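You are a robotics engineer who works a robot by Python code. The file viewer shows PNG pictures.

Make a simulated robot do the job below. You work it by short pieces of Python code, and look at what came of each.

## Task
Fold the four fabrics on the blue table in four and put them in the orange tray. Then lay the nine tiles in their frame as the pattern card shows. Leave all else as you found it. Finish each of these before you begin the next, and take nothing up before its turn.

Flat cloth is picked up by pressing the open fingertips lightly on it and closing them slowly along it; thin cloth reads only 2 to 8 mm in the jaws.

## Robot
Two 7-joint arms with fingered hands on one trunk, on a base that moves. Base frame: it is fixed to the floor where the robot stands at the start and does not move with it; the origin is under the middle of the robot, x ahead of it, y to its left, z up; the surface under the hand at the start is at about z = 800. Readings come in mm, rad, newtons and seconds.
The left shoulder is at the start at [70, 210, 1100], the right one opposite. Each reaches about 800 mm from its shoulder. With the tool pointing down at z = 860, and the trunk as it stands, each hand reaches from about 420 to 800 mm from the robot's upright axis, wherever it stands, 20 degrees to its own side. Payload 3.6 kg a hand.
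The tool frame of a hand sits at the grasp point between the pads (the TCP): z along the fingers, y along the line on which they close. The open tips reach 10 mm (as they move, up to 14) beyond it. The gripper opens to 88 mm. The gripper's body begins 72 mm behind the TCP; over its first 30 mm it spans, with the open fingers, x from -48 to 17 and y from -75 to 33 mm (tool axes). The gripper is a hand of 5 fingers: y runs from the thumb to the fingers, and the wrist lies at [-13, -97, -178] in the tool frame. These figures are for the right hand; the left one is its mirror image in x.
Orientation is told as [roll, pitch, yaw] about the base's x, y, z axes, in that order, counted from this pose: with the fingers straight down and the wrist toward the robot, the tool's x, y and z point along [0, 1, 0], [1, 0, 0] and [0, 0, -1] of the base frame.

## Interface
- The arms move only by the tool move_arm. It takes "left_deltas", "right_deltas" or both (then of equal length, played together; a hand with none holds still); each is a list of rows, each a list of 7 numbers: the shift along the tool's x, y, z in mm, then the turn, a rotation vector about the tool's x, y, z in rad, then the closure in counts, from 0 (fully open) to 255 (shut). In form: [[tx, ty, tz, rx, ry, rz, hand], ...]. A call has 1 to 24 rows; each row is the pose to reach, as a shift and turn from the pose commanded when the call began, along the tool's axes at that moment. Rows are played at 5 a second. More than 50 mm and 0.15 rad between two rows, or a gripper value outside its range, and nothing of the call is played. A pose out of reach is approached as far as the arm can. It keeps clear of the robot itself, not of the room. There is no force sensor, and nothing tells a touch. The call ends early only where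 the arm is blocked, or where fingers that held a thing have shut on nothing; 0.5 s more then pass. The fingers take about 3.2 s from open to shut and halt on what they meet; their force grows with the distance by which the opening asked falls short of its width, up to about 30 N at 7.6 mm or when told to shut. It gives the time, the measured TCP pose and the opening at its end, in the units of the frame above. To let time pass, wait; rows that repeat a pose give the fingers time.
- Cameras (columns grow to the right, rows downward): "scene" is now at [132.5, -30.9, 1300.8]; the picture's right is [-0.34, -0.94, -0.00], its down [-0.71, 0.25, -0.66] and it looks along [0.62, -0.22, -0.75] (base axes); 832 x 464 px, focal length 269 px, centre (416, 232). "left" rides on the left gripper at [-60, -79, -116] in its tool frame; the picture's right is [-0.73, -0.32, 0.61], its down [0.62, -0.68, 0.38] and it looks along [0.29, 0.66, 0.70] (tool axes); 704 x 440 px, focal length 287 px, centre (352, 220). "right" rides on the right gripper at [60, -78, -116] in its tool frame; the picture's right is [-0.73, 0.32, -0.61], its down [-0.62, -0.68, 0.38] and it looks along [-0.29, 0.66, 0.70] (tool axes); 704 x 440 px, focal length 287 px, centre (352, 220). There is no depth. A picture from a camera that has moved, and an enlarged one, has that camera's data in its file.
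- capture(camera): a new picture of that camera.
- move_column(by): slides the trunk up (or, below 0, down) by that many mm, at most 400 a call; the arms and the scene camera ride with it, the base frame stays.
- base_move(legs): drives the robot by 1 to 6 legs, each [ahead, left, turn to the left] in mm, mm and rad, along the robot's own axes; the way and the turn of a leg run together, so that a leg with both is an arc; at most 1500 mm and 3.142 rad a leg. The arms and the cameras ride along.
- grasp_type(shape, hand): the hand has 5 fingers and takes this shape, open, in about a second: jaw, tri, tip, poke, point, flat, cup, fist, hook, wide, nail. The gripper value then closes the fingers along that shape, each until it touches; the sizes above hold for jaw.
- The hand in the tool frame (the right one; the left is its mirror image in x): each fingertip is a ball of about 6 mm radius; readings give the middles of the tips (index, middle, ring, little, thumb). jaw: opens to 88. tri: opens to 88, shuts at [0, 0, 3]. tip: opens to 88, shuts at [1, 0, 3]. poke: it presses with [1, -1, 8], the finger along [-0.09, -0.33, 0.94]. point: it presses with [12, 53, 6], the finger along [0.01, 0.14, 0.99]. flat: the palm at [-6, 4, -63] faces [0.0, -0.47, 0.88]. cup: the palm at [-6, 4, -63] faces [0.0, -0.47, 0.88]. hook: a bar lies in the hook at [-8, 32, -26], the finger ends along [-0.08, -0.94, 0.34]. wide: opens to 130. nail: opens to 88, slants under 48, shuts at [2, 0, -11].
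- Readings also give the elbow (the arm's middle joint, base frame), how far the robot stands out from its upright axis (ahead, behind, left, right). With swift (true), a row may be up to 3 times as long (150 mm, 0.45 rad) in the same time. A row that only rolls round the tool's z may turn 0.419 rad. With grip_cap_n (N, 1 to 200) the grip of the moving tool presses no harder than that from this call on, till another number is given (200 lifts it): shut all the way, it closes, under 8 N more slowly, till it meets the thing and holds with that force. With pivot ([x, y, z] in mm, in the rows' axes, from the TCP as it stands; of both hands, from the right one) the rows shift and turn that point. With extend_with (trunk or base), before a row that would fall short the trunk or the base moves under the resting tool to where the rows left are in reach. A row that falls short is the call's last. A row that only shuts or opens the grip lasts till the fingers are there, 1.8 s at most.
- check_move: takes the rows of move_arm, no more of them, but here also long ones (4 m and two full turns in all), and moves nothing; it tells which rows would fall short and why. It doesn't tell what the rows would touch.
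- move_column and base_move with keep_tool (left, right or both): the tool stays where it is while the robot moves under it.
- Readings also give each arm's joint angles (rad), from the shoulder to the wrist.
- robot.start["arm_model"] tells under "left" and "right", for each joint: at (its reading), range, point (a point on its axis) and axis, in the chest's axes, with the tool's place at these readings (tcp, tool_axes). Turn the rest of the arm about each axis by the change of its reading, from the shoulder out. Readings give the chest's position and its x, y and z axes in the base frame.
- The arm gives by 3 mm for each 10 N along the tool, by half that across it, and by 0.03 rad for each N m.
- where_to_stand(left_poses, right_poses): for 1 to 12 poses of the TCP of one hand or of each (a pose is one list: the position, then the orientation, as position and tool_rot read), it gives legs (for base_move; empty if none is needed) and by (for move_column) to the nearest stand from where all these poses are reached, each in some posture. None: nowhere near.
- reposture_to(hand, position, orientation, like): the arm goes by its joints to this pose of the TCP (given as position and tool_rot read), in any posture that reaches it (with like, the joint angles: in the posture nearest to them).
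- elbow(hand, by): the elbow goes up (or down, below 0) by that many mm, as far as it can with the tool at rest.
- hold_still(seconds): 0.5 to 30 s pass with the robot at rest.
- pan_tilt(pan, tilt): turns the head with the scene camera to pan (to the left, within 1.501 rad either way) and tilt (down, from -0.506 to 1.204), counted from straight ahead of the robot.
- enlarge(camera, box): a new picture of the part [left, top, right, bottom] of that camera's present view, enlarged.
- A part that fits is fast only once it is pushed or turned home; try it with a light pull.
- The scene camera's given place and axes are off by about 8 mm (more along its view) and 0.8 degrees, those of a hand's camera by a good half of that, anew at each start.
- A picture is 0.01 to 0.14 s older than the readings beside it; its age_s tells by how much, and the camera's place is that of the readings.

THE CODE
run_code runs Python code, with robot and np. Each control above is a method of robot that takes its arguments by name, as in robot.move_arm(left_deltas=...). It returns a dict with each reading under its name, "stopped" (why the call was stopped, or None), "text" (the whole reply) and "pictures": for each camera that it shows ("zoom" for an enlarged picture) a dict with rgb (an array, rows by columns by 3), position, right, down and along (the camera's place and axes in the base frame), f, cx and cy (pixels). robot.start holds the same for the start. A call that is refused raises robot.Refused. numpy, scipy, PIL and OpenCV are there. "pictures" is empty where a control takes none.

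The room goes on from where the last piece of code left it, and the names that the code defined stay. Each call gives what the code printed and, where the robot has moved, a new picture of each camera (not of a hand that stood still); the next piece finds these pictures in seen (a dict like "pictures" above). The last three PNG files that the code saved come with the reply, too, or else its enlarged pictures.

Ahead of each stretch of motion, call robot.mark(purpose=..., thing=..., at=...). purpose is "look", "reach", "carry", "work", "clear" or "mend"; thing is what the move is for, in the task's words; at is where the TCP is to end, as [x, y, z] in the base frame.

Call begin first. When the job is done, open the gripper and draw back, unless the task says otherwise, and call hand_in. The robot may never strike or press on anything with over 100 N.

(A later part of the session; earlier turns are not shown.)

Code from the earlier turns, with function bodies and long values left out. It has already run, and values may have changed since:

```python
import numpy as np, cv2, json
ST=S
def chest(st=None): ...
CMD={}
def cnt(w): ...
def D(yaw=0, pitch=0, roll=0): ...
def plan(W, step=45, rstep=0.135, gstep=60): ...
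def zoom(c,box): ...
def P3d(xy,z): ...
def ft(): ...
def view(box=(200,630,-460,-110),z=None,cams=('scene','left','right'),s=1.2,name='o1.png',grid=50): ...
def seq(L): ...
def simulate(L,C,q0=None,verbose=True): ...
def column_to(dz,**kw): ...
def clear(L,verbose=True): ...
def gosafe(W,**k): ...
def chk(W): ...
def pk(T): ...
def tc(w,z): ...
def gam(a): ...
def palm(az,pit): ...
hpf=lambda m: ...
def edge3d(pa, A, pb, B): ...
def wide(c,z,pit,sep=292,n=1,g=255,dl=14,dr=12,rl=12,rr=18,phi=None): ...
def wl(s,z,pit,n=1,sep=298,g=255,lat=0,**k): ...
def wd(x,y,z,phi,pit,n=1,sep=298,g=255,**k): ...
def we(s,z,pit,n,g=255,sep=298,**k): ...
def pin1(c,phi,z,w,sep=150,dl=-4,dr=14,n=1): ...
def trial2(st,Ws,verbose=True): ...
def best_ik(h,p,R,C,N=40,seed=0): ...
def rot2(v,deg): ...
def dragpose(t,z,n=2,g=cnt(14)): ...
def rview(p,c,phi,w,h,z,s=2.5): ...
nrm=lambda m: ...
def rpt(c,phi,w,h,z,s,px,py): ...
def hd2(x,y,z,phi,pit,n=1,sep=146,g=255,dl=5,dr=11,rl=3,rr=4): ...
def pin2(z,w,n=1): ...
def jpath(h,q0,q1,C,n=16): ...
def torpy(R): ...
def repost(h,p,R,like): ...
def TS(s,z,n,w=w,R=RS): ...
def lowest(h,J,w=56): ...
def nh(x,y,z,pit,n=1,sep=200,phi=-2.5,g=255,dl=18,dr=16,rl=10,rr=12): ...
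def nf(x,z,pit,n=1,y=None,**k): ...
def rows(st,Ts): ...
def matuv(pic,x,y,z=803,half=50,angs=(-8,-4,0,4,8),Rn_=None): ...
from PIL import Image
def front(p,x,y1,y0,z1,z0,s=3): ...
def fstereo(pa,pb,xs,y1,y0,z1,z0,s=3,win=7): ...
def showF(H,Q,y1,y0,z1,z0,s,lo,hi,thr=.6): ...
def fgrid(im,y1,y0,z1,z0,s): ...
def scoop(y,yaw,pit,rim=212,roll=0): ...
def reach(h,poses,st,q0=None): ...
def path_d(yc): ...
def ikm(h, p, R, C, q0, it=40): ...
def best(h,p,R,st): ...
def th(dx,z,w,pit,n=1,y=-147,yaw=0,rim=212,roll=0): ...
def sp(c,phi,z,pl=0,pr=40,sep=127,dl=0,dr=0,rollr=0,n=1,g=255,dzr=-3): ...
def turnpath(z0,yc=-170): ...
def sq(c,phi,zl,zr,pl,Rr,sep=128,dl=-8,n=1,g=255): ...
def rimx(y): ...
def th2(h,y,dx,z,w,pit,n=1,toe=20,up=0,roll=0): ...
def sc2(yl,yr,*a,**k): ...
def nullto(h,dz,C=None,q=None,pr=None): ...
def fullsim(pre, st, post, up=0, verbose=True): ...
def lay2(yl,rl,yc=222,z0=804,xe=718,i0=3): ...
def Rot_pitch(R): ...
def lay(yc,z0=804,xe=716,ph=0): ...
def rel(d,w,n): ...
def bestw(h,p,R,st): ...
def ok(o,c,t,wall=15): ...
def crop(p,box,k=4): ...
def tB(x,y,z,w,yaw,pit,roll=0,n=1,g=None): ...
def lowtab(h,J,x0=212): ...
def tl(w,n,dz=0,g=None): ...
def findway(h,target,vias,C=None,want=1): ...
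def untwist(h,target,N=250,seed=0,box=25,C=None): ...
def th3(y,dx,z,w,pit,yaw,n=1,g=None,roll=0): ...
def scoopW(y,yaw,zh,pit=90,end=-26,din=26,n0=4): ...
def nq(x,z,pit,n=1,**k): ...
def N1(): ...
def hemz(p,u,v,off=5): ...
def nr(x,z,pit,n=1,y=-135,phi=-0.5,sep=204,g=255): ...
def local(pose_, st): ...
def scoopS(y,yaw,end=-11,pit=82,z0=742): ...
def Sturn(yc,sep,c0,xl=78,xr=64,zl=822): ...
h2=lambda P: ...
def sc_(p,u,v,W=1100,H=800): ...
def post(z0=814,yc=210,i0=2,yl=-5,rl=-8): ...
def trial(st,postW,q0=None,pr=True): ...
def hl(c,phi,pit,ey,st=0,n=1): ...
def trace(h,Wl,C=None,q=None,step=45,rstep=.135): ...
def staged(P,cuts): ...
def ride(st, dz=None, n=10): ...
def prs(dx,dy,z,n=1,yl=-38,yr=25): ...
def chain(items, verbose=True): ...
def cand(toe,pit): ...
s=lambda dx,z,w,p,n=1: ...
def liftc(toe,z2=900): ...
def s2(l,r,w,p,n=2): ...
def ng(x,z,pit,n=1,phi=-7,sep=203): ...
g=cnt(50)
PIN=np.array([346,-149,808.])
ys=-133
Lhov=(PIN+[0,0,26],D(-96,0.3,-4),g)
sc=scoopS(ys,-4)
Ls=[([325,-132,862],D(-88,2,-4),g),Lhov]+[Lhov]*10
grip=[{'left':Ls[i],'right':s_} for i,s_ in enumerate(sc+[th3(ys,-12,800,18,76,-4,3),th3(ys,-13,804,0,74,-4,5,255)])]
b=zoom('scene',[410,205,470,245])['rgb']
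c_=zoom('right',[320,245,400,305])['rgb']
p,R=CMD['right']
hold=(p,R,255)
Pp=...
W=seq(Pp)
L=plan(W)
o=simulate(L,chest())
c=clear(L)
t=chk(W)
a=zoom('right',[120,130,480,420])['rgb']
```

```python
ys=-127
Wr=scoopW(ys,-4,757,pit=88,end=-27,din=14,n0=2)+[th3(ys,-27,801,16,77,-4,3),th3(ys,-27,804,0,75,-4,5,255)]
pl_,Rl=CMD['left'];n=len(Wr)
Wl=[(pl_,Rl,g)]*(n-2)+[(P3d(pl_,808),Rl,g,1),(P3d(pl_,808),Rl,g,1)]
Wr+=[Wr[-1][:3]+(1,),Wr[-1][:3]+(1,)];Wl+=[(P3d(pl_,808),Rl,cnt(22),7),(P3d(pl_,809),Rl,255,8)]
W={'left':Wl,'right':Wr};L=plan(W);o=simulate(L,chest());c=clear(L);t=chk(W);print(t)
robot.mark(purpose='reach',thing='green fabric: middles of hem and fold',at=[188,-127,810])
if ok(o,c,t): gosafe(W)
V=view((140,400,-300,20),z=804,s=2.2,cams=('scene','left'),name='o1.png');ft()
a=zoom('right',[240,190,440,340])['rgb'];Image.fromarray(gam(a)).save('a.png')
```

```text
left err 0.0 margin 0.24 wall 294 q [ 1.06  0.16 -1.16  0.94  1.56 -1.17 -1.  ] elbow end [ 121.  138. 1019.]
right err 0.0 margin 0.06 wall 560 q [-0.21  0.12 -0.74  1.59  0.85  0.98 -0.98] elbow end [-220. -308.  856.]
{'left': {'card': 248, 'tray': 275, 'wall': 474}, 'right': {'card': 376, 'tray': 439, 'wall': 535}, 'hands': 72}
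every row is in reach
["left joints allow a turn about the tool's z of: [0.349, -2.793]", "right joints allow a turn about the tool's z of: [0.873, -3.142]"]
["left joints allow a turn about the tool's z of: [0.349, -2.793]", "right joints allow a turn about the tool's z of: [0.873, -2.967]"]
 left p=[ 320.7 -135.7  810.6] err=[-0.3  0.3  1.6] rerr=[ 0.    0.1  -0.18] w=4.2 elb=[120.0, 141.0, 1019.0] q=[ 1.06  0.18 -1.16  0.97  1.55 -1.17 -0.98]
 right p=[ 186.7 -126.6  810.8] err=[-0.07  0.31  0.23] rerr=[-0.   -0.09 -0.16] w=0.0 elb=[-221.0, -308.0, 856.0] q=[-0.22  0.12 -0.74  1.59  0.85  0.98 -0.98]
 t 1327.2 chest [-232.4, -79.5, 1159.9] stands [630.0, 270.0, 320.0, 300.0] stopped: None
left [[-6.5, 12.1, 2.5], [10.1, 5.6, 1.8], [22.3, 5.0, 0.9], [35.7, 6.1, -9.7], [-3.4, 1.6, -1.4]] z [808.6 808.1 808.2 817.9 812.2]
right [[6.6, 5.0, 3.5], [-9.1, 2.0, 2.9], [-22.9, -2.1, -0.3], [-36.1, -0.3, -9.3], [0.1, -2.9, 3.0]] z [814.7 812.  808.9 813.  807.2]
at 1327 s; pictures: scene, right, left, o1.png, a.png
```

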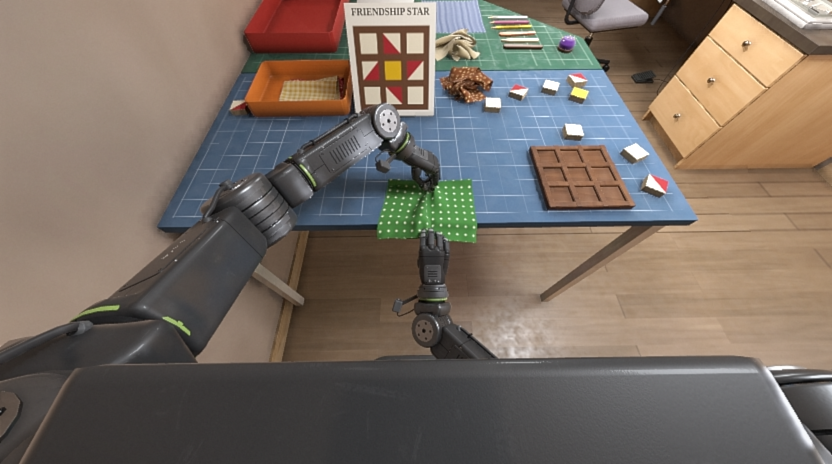

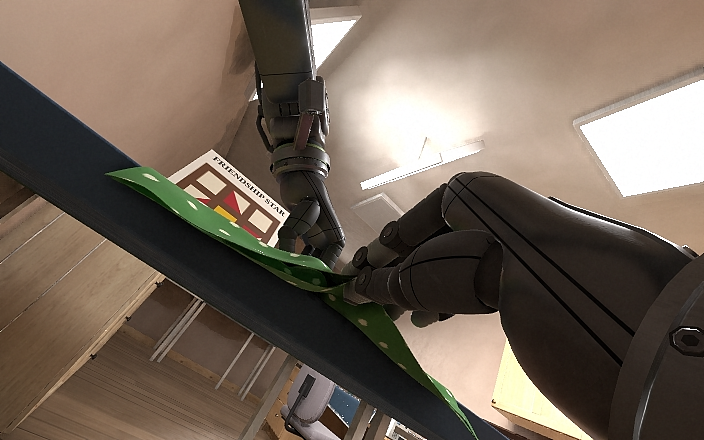

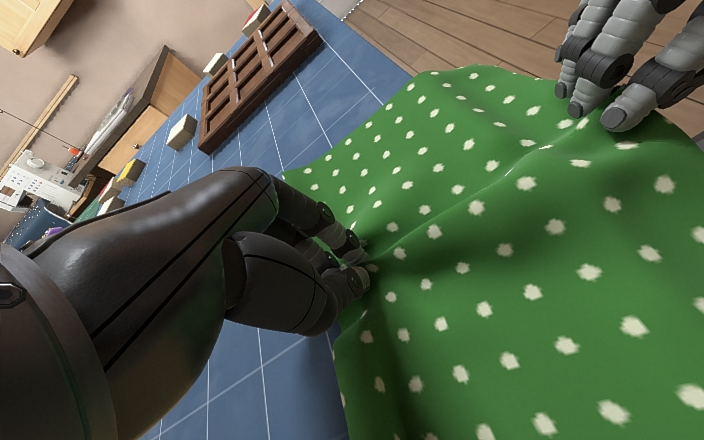

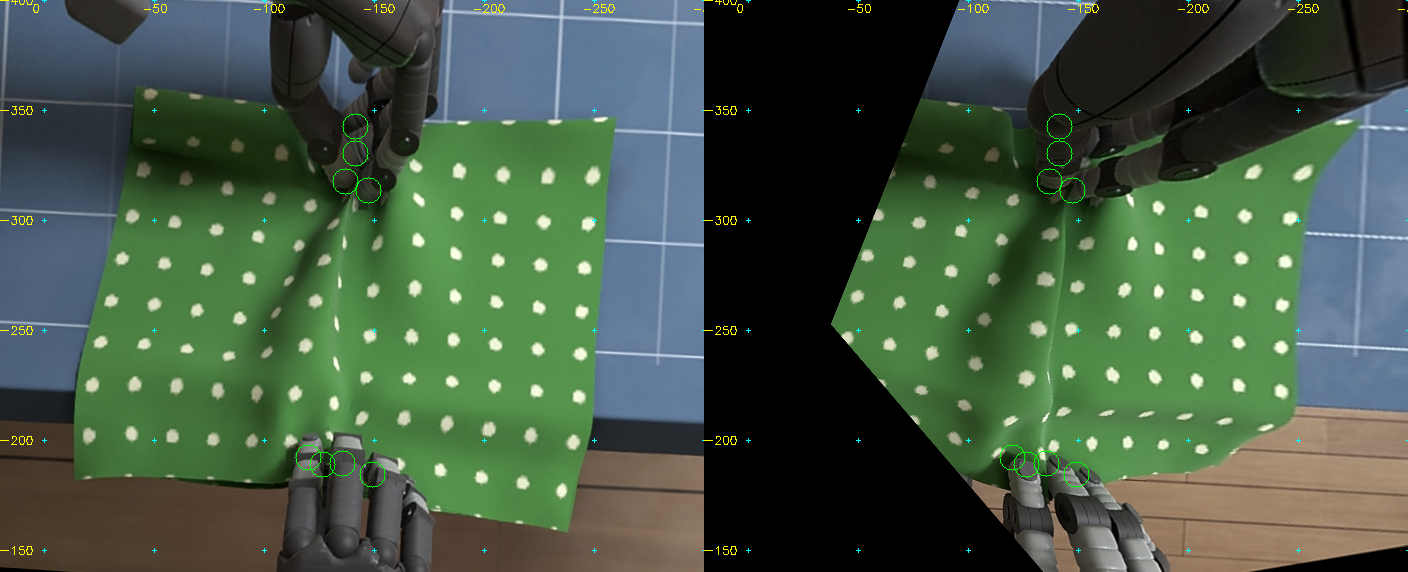

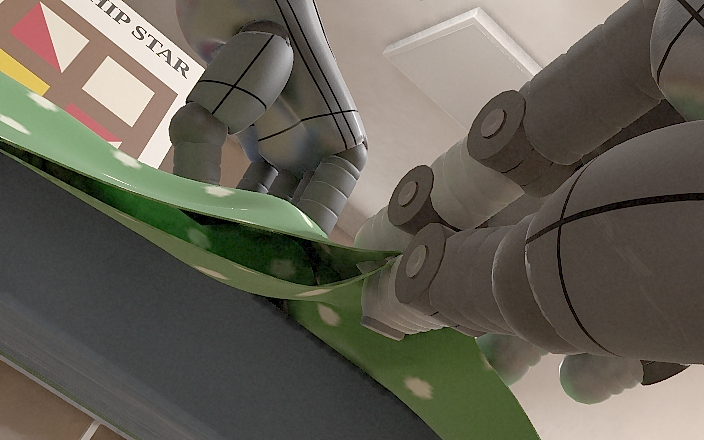

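```python
pl_,Rl=CMD['left'];pr_,Rr=CMD['right']
lift=[{'left':(pl_+[0,0,12],Rl,255,2),'right':(pr_+[0,0,8],D(-4,72,0),255,2)},{'left':(pl_+[0,0,57],Rl,255,3),'right':(pr_+[-1,0,54],D(-4,62,0),255,3)}]
c0=(pl_+pr_)/2;sep=136
chain(lift+[('stand',(-237,-79,-3,150))]+Sturn(-138,sep,c0))
W=seq(lift);L=plan(W);o=simulate(L,chest());c=clear(L);t=chk(W);print(t)
robot.mark(purpose='work',thing='green fabric: second fold',at=[290,-138,828])
if ok(o,c,t) and gosafe(W): column_to(150)
PS=zoom('scene',[370,110,510,260]);Image.fromarray(gam(PS['rgb'])).resize((900,960),Image.LANCZOS).save('a.png')
```

```text
left err 0 mg 0.03 min|q6| 0.94 q5 range 0.2 1.6 crossings 0 end [ 1.2  0.3 -1.8  1.3  1.2 -0.9  0.9] wall 158 hands 103
right err 0 mg 0.03 min|q6| 0.05 q5 range 0.8 1.4 crossings 1 end [ 0.3  0.1  0.   1.4  0.8 -1.3  0.2] wall 613 hands 103
left err 0.0 margin 0.17 wall 279 q [ 1.13  0.21 -1.14  1.07  1.57 -1.24 -0.88] elbow end [ 130.  152. 1040.]
right err 0.0 margin 0.37 wall 561 q [-0.42 -0.03 -0.58  1.99  1.13  0.53 -1.44] elbow end [-276. -261.  871.]
{'left': {'card': 249, 'tray': 277, 'wall': 474}, 'right': {'card': 416, 'tray': 476, 'wall': 536}, 'hands': 111}
every row is in reach
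["left joints allow a turn about the tool's z of: [0.349, -2.793]", "right joints allow a turn about the tool's z of: [0.698, -2.793]", 'stopped in row 4 (right hand): the arm was blocked; the commanded pose is now the measured one']
STOP in call 0
 left p=[ 320.8 -135.3  819.8] err=[ -0.2   0.7 -46.2] rerr=[ 0.   -0.01 -0.18] w=1.6 elb=[121.0, 144.0, 1022.0] q=[ 1.07  0.19 -1.15  1.    1.55 -1.18 -0.96]
 right p=[ 186.1 -126.7  817.1] err=[  0.33   0.21 -47.47] rerr=[-10.43  -0.26  -0.29] w=0.0 elb=[-232.0, -306.0, 857.0] q=[-0.25  0.11 -0.72  1.66  0.89  0.9  -1.04]
 t 1328.4 chest [-232.0, -79.6, 1160.0] stands [630.0, 270.0, 320.0, 290.0] stopped: stopped in row 4 (right hand): the arm was blocked; the commanded pose is now the measured one
-> stopped
at 1328 s; pictures: scene, right, left, a.png
```

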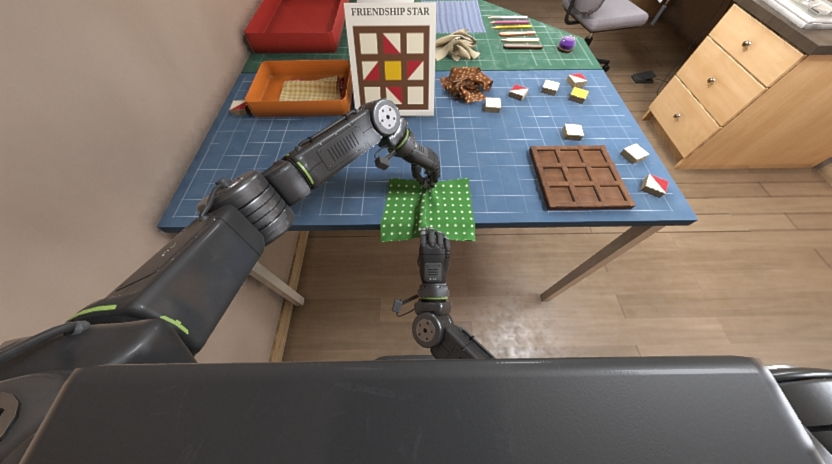

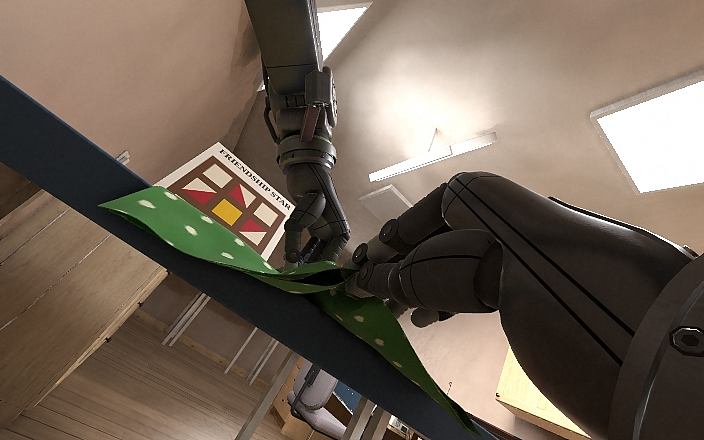

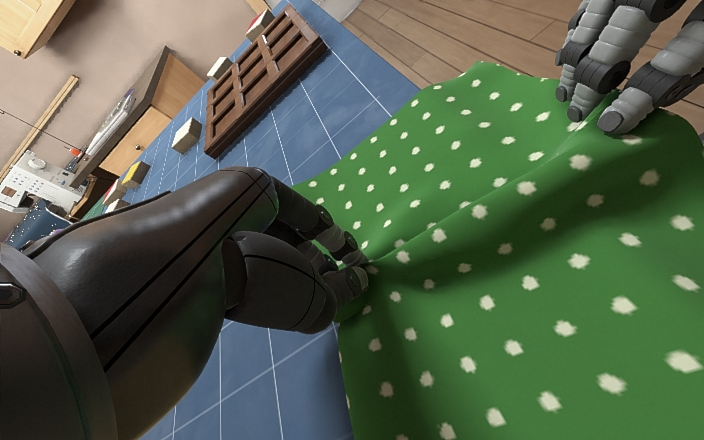

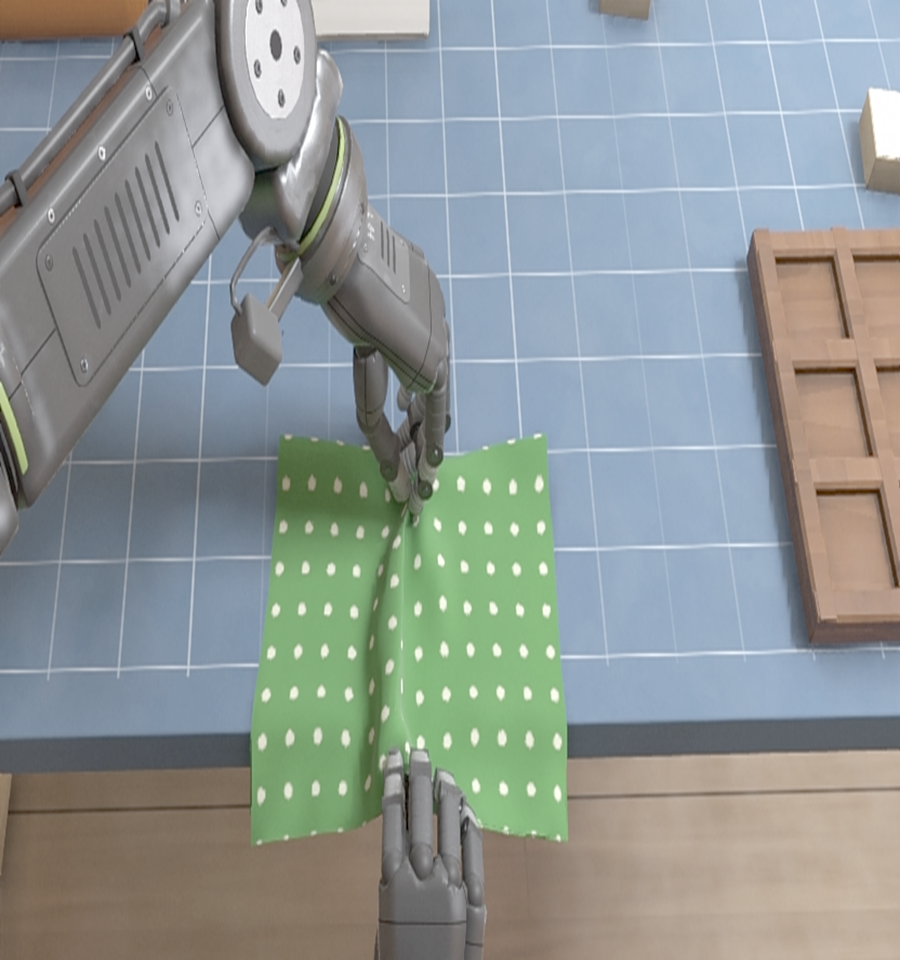

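```python
robot.mark(purpose='work',thing='green fabric: second fold',at=[290,-138,828])
column_to(160)
pl_,Rl=CMD['left'];pr_,Rr=CMD['right'];c0=(pl_+pr_)/2;print(pl_,pr_)
up=[{'left':(P3d(pl_,953),Rl,255,2),'right':(P3d(pr_,950),D(-2,64,0),255,2)}]
ST_=Sturn(-138,136,c0)
T=chain(up+ST_,2);print(T['right'][:8,7:10].round())
for dz in(20,40):
    q,e=nullto('right',dz);print(q.round(2),e.round())
```

```text
chest [-232.2, -79.5, 1159.9] the arm was blocked; the commanded pose is now the measured one
[ 320.4 -135.   820.3] [ 186.3 -127.   816.5]
{'left': ([1.61, -1.36], [142.0, 160.0, 1077.0]), 'right': ([1.29, 0.18], [-301.0, -186.0, 899.0])}
{'left': ([1.4, -1.21], [125.0, 222.0, 1065.0]), 'right': ([0.39, -0.56], [-300.0, -205.0, 892.0])}
{'left': ([1.02, -1.24], [100.0, 270.0, 1054.0]), 'right': ([0.91, -0.8], [-234.0, -403.0, 880.0])}
{'left': ([0.74, -1.38], [118.0, 272.0, 1131.0]), 'right': ([1.48, -1.17], [-147.0, -470.0, 911.0])}
{'left': ([0.6, -1.38], [133.0, 244.0, 1146.0]), 'right': ([1.31, -1.07], [-191.0, -450.0, 897.0])}
{'left': ([0.53, -1.34], [132.0, 241.0, 1128.0]), 'right': ([1.18, -1.02], [-201.0, -429.0, 886.0])}
{'left': ([0.87, -1.05], [136.0, 234.0, 1143.0]), 'right': ([1.03, -1.29], [-110.0, -422.0, 889.0])}
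{'left': ([1.38, -0.95], [147.0, 193.0, 1138.0]), 'right': ([1.04, -1.27], [-57.0, -405.0, 899.0])}
left err 0 mg 0.03 min|q6| 0.95 q5 range 0.5 1.6 crossings 0 end [ 1.5  0.4 -2.   1.5  1.4 -1.   1. ] wall 152 hands 103
right err 25 mg 0.03 min|q6| 0.17 q5 range 0.3 1.5 crossings 1 end [ 0.3  0.4 -0.3  1.7  1.  -1.3  0.5] wall 607 hands 103
[[-253. -296.  862.]
 [-275. -264.  870.]
 [-301. -186.  899.]
 [-314. -162.  917.]
 [-313. -175.  910.]
 [-300. -205.  892.]
 [-283. -258.  874.]
 [-265. -314.  867.]]
[-0.43 -0.19 -0.37  1.66  0.24  0.7  -0.59] [-273. -217.  878.]
[-0.49 -0.36 -0.22  1.66 -0.15  0.69 -0.3 ] [-277. -169.  896.]
at 1329 s; pictures: scene
```

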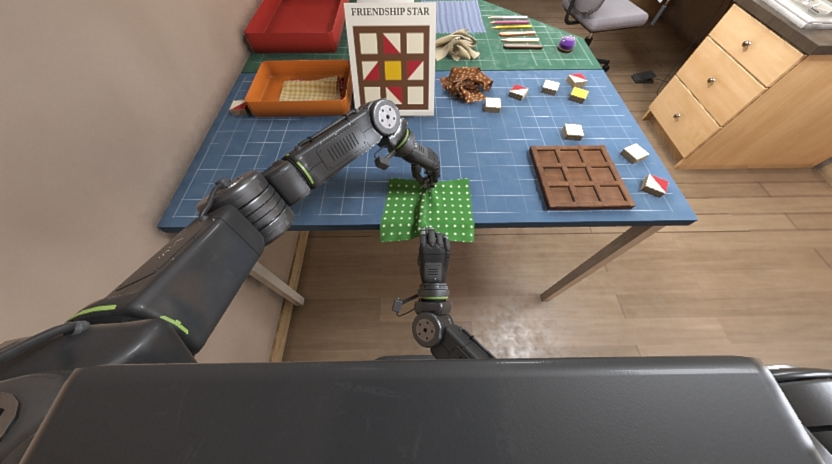

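```python
print(ST['text'])
a=zoom('right',[230,200,430,350])['rgb'];b=zoom('left',[280,200,440,320])['rgb'];c_=zoom('scene',[395,160,465,205])['rgb']
Image.fromarray(gam(a)).resize((1100,800),Image.LANCZOS).save('a.png');Image.fromarray(gam(b)).resize((1100,800),Image.LANCZOS).save('b.png')
r=robot.capture(camera='scene');Image.fromarray(gam(r['pictures']['scene']['rgb'])).resize((1664,928),Image.LANCZOS).save('c.png')
```

```text
t: 1329.0
left_position: [320.4, -135.0, 820.3]
left_tool_rot: [-0.07, -0.003, -1.622]
left_width: 1.6
left_shape: jaw
left_fingertips: [[-5.2, 13.1, 3.8], [11.2, 3.7, 1.8], [23.0, 2.0, -0.3], [36.1, 3.1, -10.8], [-1.9, 2.4, -1.9]]
left_joint angles: [1.066, 0.19, -1.154, 0.998, 1.553, -1.183, -0.956]
left_elbow: [121.0, 144.0, 1022.0]
right_position: [186.3, -127.0, 816.5]
right_tool_rot: [-0.016, -1.262, -0.056]
right_width: 0.0
right_shape: jaw
right_fingertips: [[7.5, 6.3, 5.1], [-9.1, 2.1, 4.3], [-21.8, -5.8, -1.6], [-36.1, -0.3, -9.3], [1.4, 0.9, 1.5]]
right_joint angles: [-0.251, 0.113, -0.719, 1.662, 0.885, 0.902, -1.042]
right_elbow: [-231.0, -306.0, 857.0]
trunk travel left (down, up): [-696.0, 244.0]
robot x, y, heading: [-237.0, -79.0, -0.053]
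stands out: [630.0, 270.0, 320.0, 290.0]
chest position: [-232.2, -79.5, 1159.9]
chest axes: [[0.9987, -0.0518, -0.0021], [0.0518, 0.9987, -0.0001], [0.0021, 0.0, 1.0]]
head pan, tilt: [0.0, 1.052]
stopped: the arm was blocked; the commanded pose is now the measured one
at 1329 s; pictures: a.png, b.png, c.png
```

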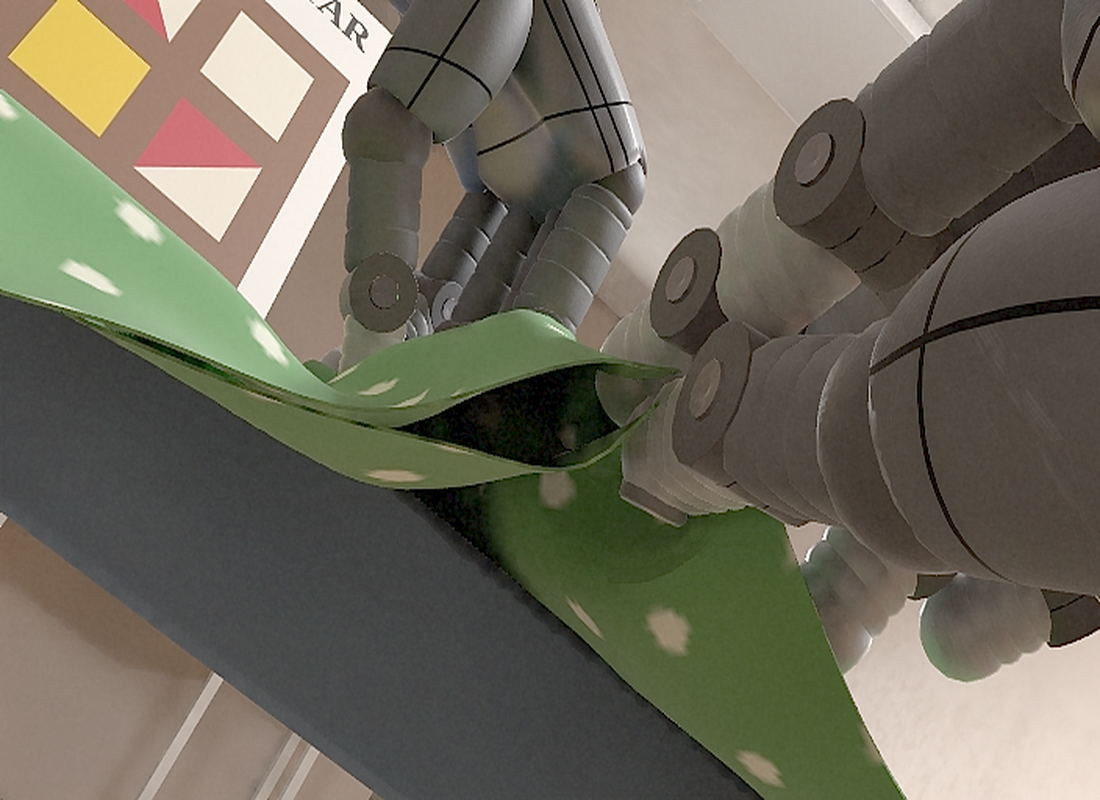

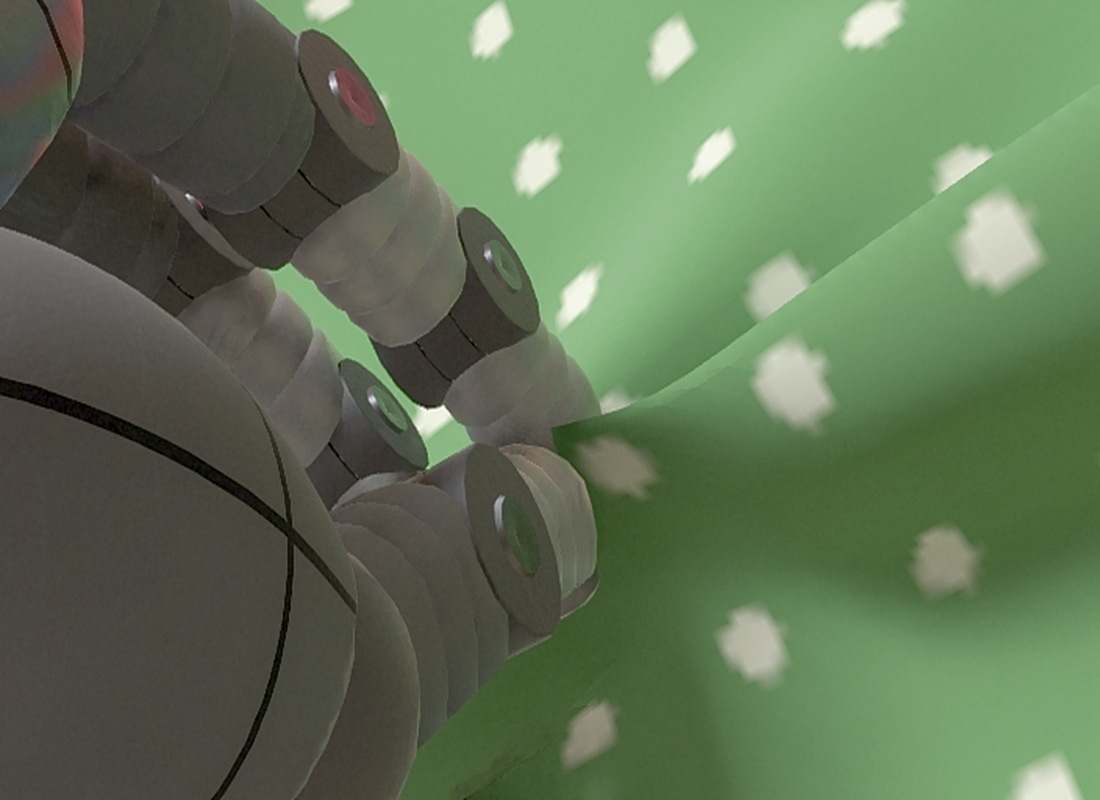

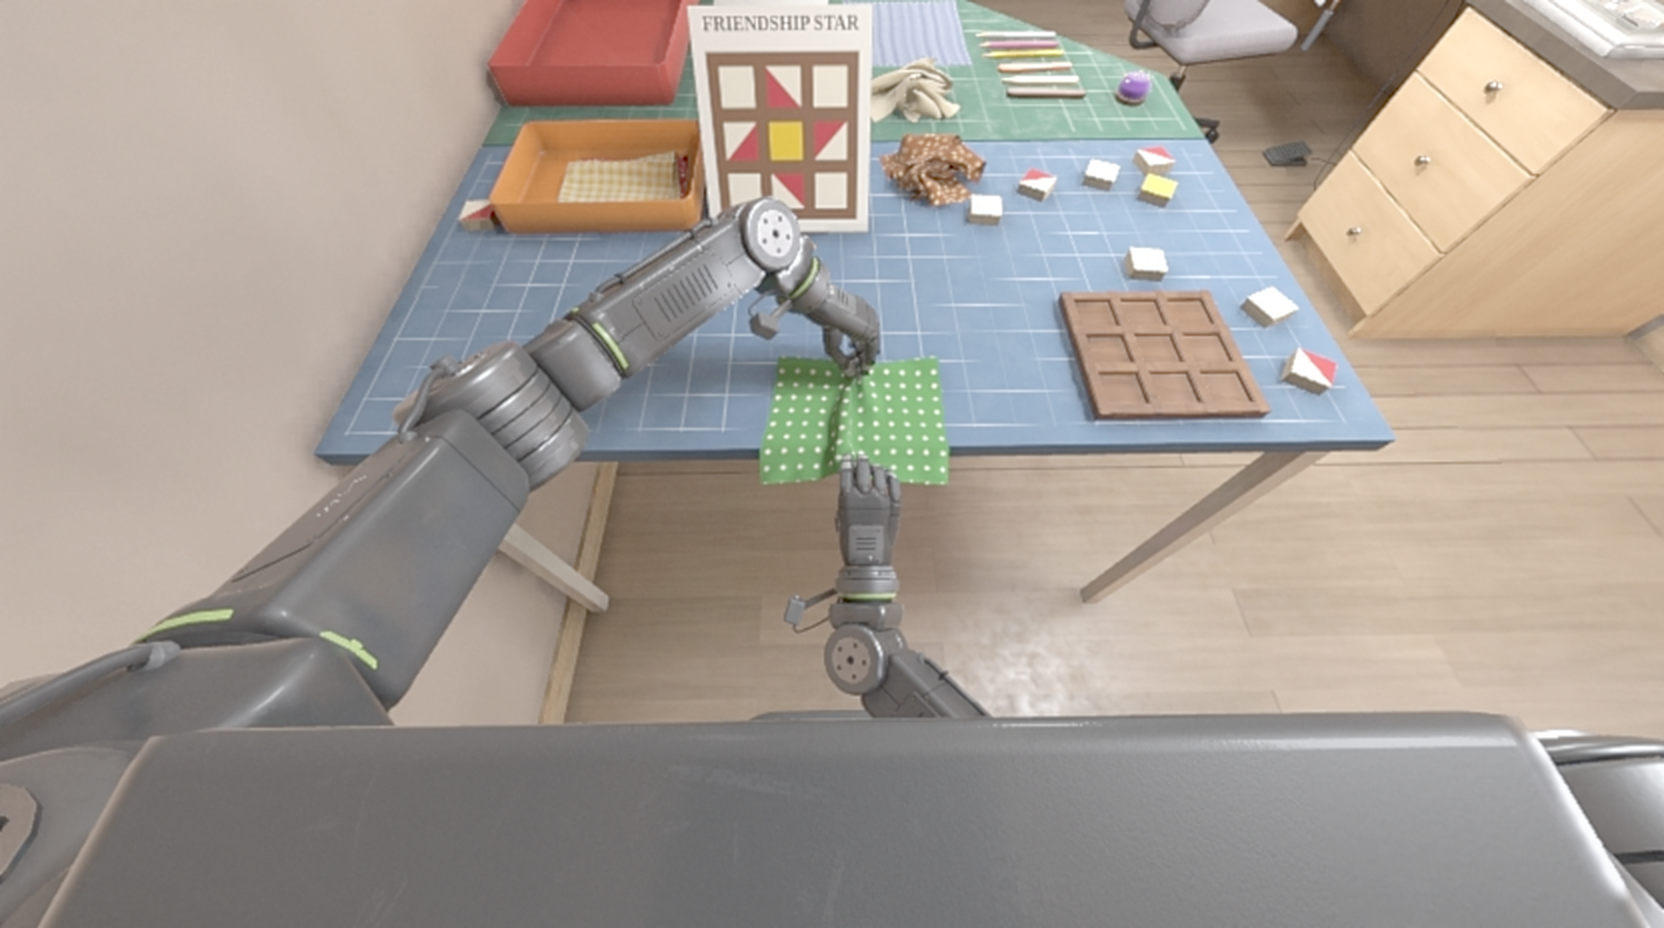

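```python
pl_,Rl=CMD['left'];pr_,Rr=CMD['right']
r=gosafe(seq([{'left':(pl_,Rl,255,2),'right':(pr_,Rr,255,2)},{'left':(pl_+[0,0,22],Rl,255,3),'right':(pr_+[0,0,23],Rr,255,3)}]),grip_cap_n=15);ft()
if r: column_to(165)
```

```text
["left joints allow a turn about the tool's z of: [0.349, -2.793]", "right joints allow a turn about the tool's z of: [0.698, -2.618]"]
 left p=[ 320.5 -134.8  842. ] err=[ 0.1  0.2 -0.3] rerr=[-0.01  0.   -0.11] w=0.0 elb=[126.0, 151.0, 1034.0] q=[ 1.11  0.21 -1.18  1.05  1.58 -1.19 -0.91]
 right p=[ 186.  -126.9  839.8] err=[-0.3  0.1  0.3] rerr=[ 0.12 -0.11  0.03] w=0.0 elb=[-240.0, -303.0, 860.0] q=[-0.28  0.1  -0.7   1.76  0.9   0.84 -1.1 ]
 t 1330.6 chest [-232.2, -79.5, 1160.5] stands [630.0, 270.0, 330.0, 290.0] stopped: None
left [[-7.6, 11.2, 4.9], [9.6, 4.0, 3.1], [22.9, 1.3, 0.4], [35.5, 2.2, -9.4], [-1.7, 1.8, 0.0]] z [837.7 838.2 840.  848.9 842.1]
right [[8.8, 7.8, 5.4], [-6.9, 1.5, 3.7], [-23.0, -2.6, -1.0], [-36.1, -0.3, -9.3], [2.4, 0.0, 3.2]] z [845.5 840.1 837.7 842.5 838.8]
chest [-231.8, -79.6, 1264.3] None
at 1332 s; pictures: scene, right, left
```

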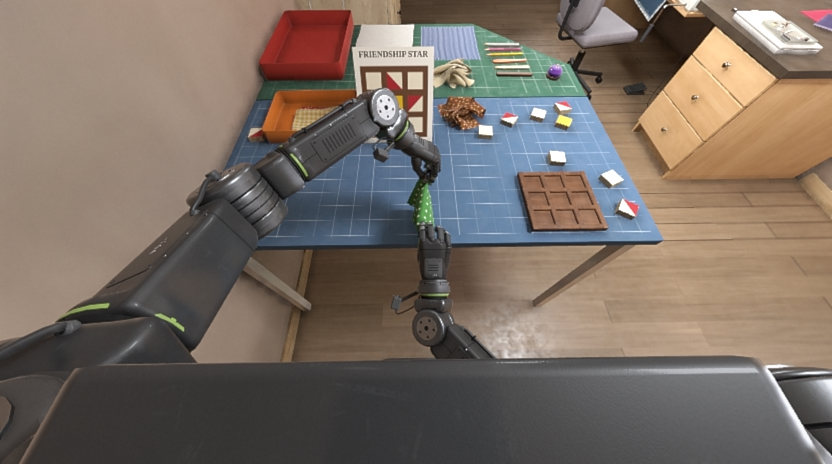

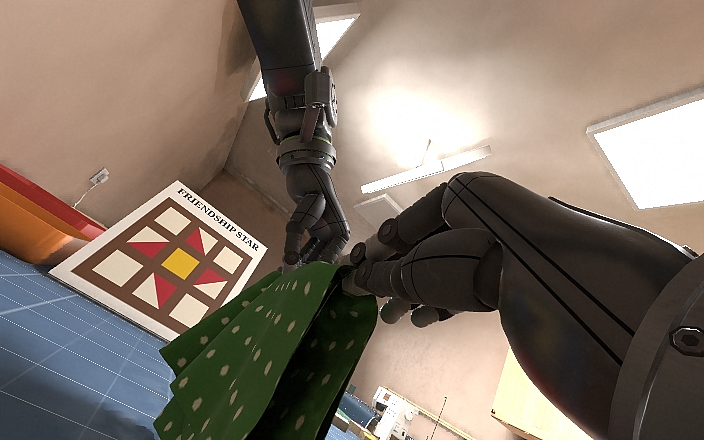

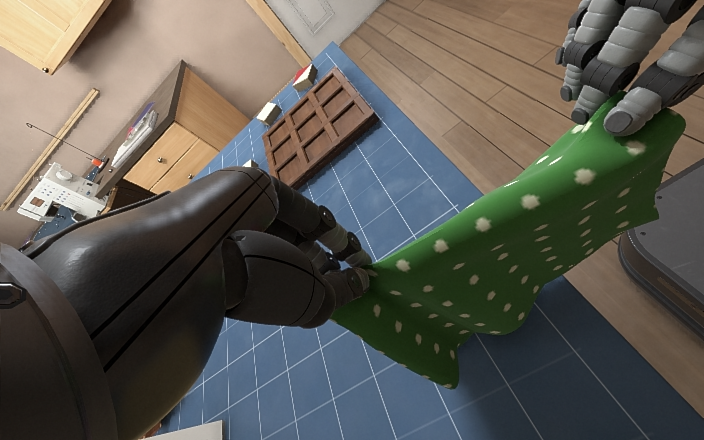

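```python
pl_,Rl=CMD['left'];pr_,Rr=CMD['right'];c0=(pl_+pr_)/2;print(pl_,pr_)
ST_=Sturn(-138,137,c0)
T=chain(ST_,2);print(T['right'][:8,7:10].round())
W=seq(ST_);print(chk(W))
```

```text
[ 321.  -134.9  945.4] [ 186.1 -126.5  943.4]
{'left': ([1.32, -1.02], [108.0, 219.0, 1127.0]), 'right': ([1.06, -0.41], [-320.0, -197.0, 1010.0])}
{'left': ([0.83, -1.05], [75.0, 268.0, 1110.0]), 'right': ([1.16, -0.9], [-279.0, -289.0, 975.0])}
{'left': ([0.35, -1.38], [62.0, 274.0, 1098.0]), 'right': ([1.31, -1.38], [-183.0, -370.0, 967.0])}
{'left': ([0.22, -1.38], [74.0, 263.0, 1104.0]), 'right': ([1.2, -1.28], [-211.0, -337.0, 962.0])}
{'left': ([0.18, -1.3], [70.0, 258.0, 1095.0]), 'right': ([1.12, -1.2], [-210.0, -315.0, 960.0])}
{'left': ([0.57, -1.1], [95.0, 237.0, 1117.0]), 'right': ([0.83, -1.34], [-129.0, -321.0, 961.0])}
{'left': ([1.06, -1.0], [120.0, 180.0, 1131.0]), 'right': ([0.83, -1.28], [-68.0, -321.0, 977.0])}
left err 0 mg 0.03 min|q6| 0.99 q5 range 0.2 1.5 crossings 0 end [ 1.1  0.3 -1.7  1.2  1.1 -1.   0.9] wall 159 hands 104
right err 0 mg 0.04 min|q6| 0.09 q5 range 0.8 1.4 crossings 1 end [ 0.3  0.1  0.   1.4  0.8 -1.3  0.1] wall 642 hands 104
[[-258. -319.  969.]
 [-279. -324.  977.]
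 [-309. -287.  988.]
 [-320. -197. 1010.]
 [-312. -212. 1001.]
 [-303. -235.  990.]
 [-292. -262.  981.]
 [-279. -289.  975.]]
every row is in reach
at 1333 s; pictures: scene
```

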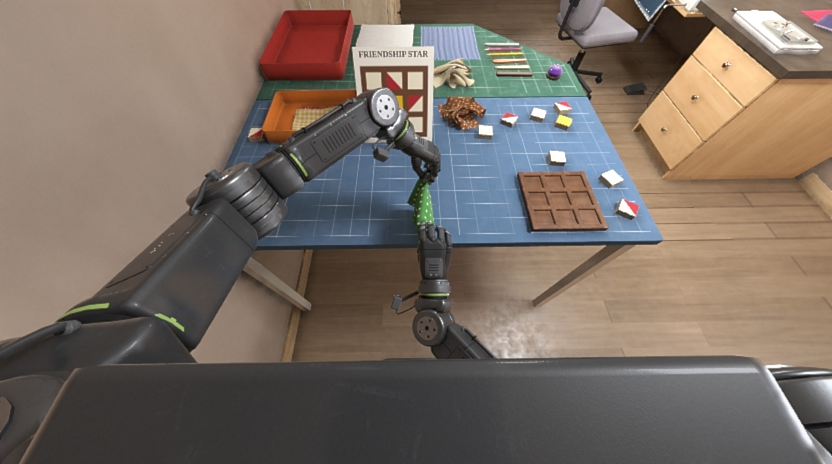

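```python
robot.mark(purpose='work',thing='green fabric: second fold',at=[286,-138,828])
r=gosafe(seq(ST_[:5]))
PS=zoom('scene',[370,210,520,310]);Image.fromarray(gam(PS['rgb'])).resize((1200,800),Image.LANCZOS).save('a.png')
```

```text
["left joints allow a turn about the tool's z of: [1.396, 0.0]", "right joints allow a turn about the tool's z of: [0.698, -1.571]"]
 left p=[162.9 -70.4 851.2] err=[-0.69 -0.81  1.2 ] rerr=[-0.11  0.1   0.12] w=0.0 elb=[47.0, 261.0, 1074.0] q=[ 0.8   0.58 -1.59  2.05  0.14 -1.33  1.5 ]
 right p=[ 156.8 -207.4  856.2] err=[ 0.39 -0.99  0.2 ] rerr=[-0.01  0.07  0.03] w=0.0 elb=[-98.0, -546.0, 1106.0] q=[ 0.47  1.03 -1.3   1.84  2.57 -0.05 -0.75]
 t 1338.1 chest [-232.2, -80.4, 1264.6] stands [440.0, 270.0, 410.0, 530.0] stopped: None
at 1338 s; pictures: scene, right, left, a.png
```

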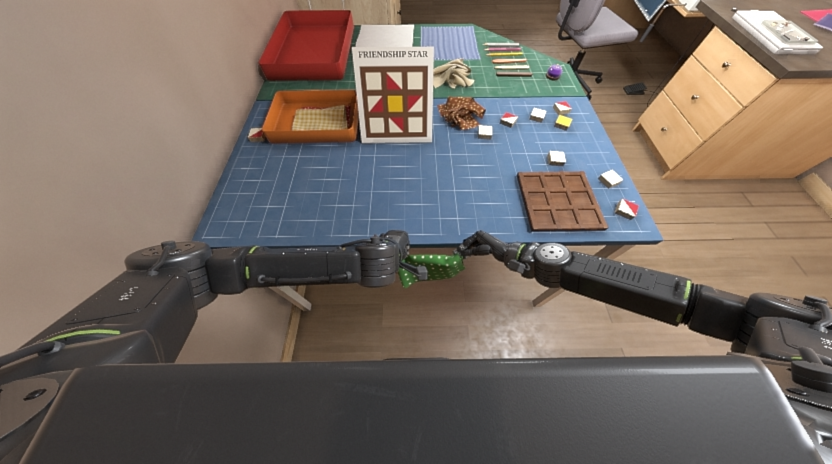

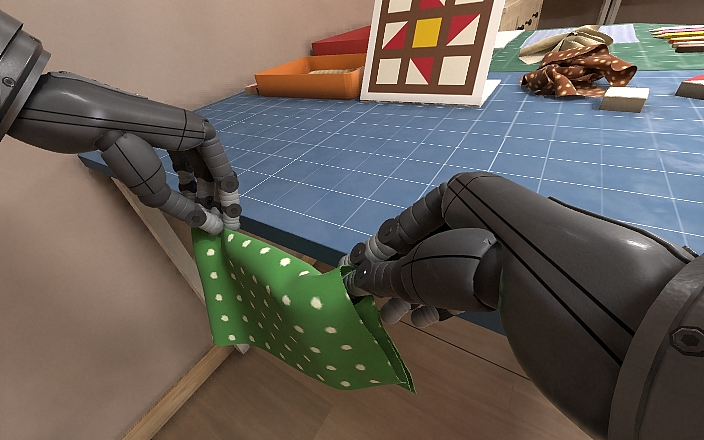

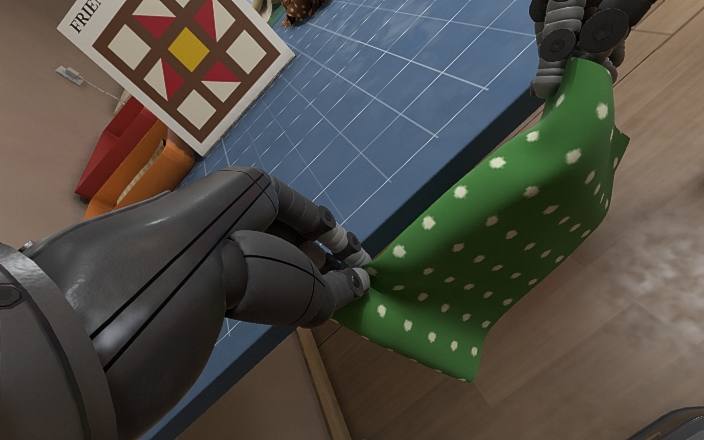

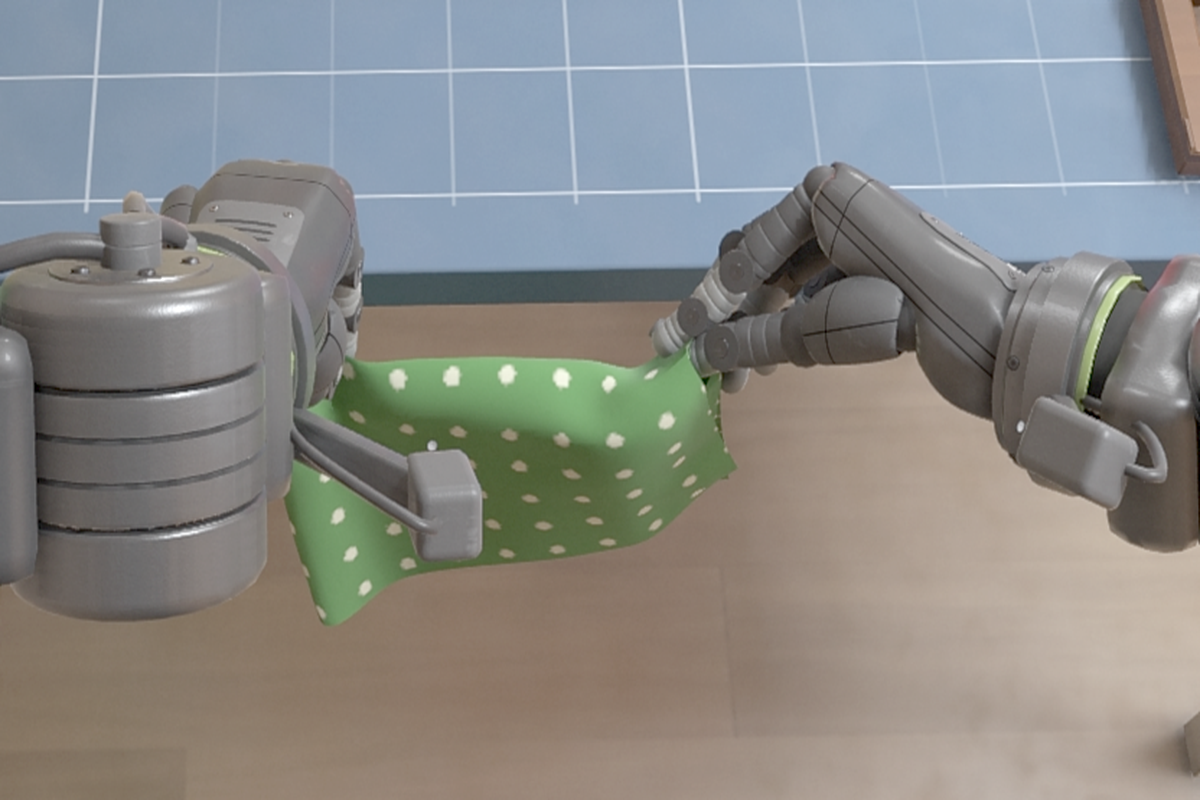

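```python
W=seq(ST_[5:]);L=plan(W);o=simulate(L,chest());c=clear(L);t=chk(W);print(t,[lowtab(h,L[h]) for h in L])
if ok(o,c,t): gosafe(W)
PS=zoom('scene',[370,180,520,280]);Image.fromarray(gam(PS['rgb'])).resize((1200,800),Image.LANCZOS).save('a.png')
```

```text
left err 0.0 margin 0.16 wall 177 q [ 1.03  0.31 -1.51  1.22  0.97 -1.07  0.8 ] elbow end [ 109.  180. 1112.]
right err 0.0 margin 0.03 wall 780 q [ 1.21  0.69 -2.04  1.36  2.83 -0.19 -0.29] elbow end [  49. -478. 1163.]
{'left': {'card': 269, 'tray': 297, 'wall': 469}, 'right': {'card': 300, 'tray': 434, 'wall': 684}, 'hands': 105}
every row is in reach [808, 806]
["left joints allow a turn about the tool's z of: [1.222, -1.222]", "right joints allow a turn about the tool's z of: [0.524, -1.047]"]
 left p=[295.7 -71.7 823.2] err=[-0.14 -1.42  1.2 ] rerr=[-0.11 -0.07 -0.01] w=0.0 elb=[107.1, 183.0, 1111.0] q=[ 1.03  0.32 -1.5   1.24  0.96 -1.08  0.82]
 right p=[ 275.8 -206.6  834.2] err=[ 0.52 -0.88  0.2 ] rerr=[ 0.    0.16 -0.14] w=0.0 elb=[38.0, -485.0, 1153.0] q=[ 1.15  0.72 -1.93  1.38  2.51 -0.21 -0.04]
 t 1341.0 chest [-230.5, -80.5, 1264.6] stands [590.0, 270.0, 350.0, 470.0] stopped: None
at 1341 s; pictures: scene, right, left, a.png
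```

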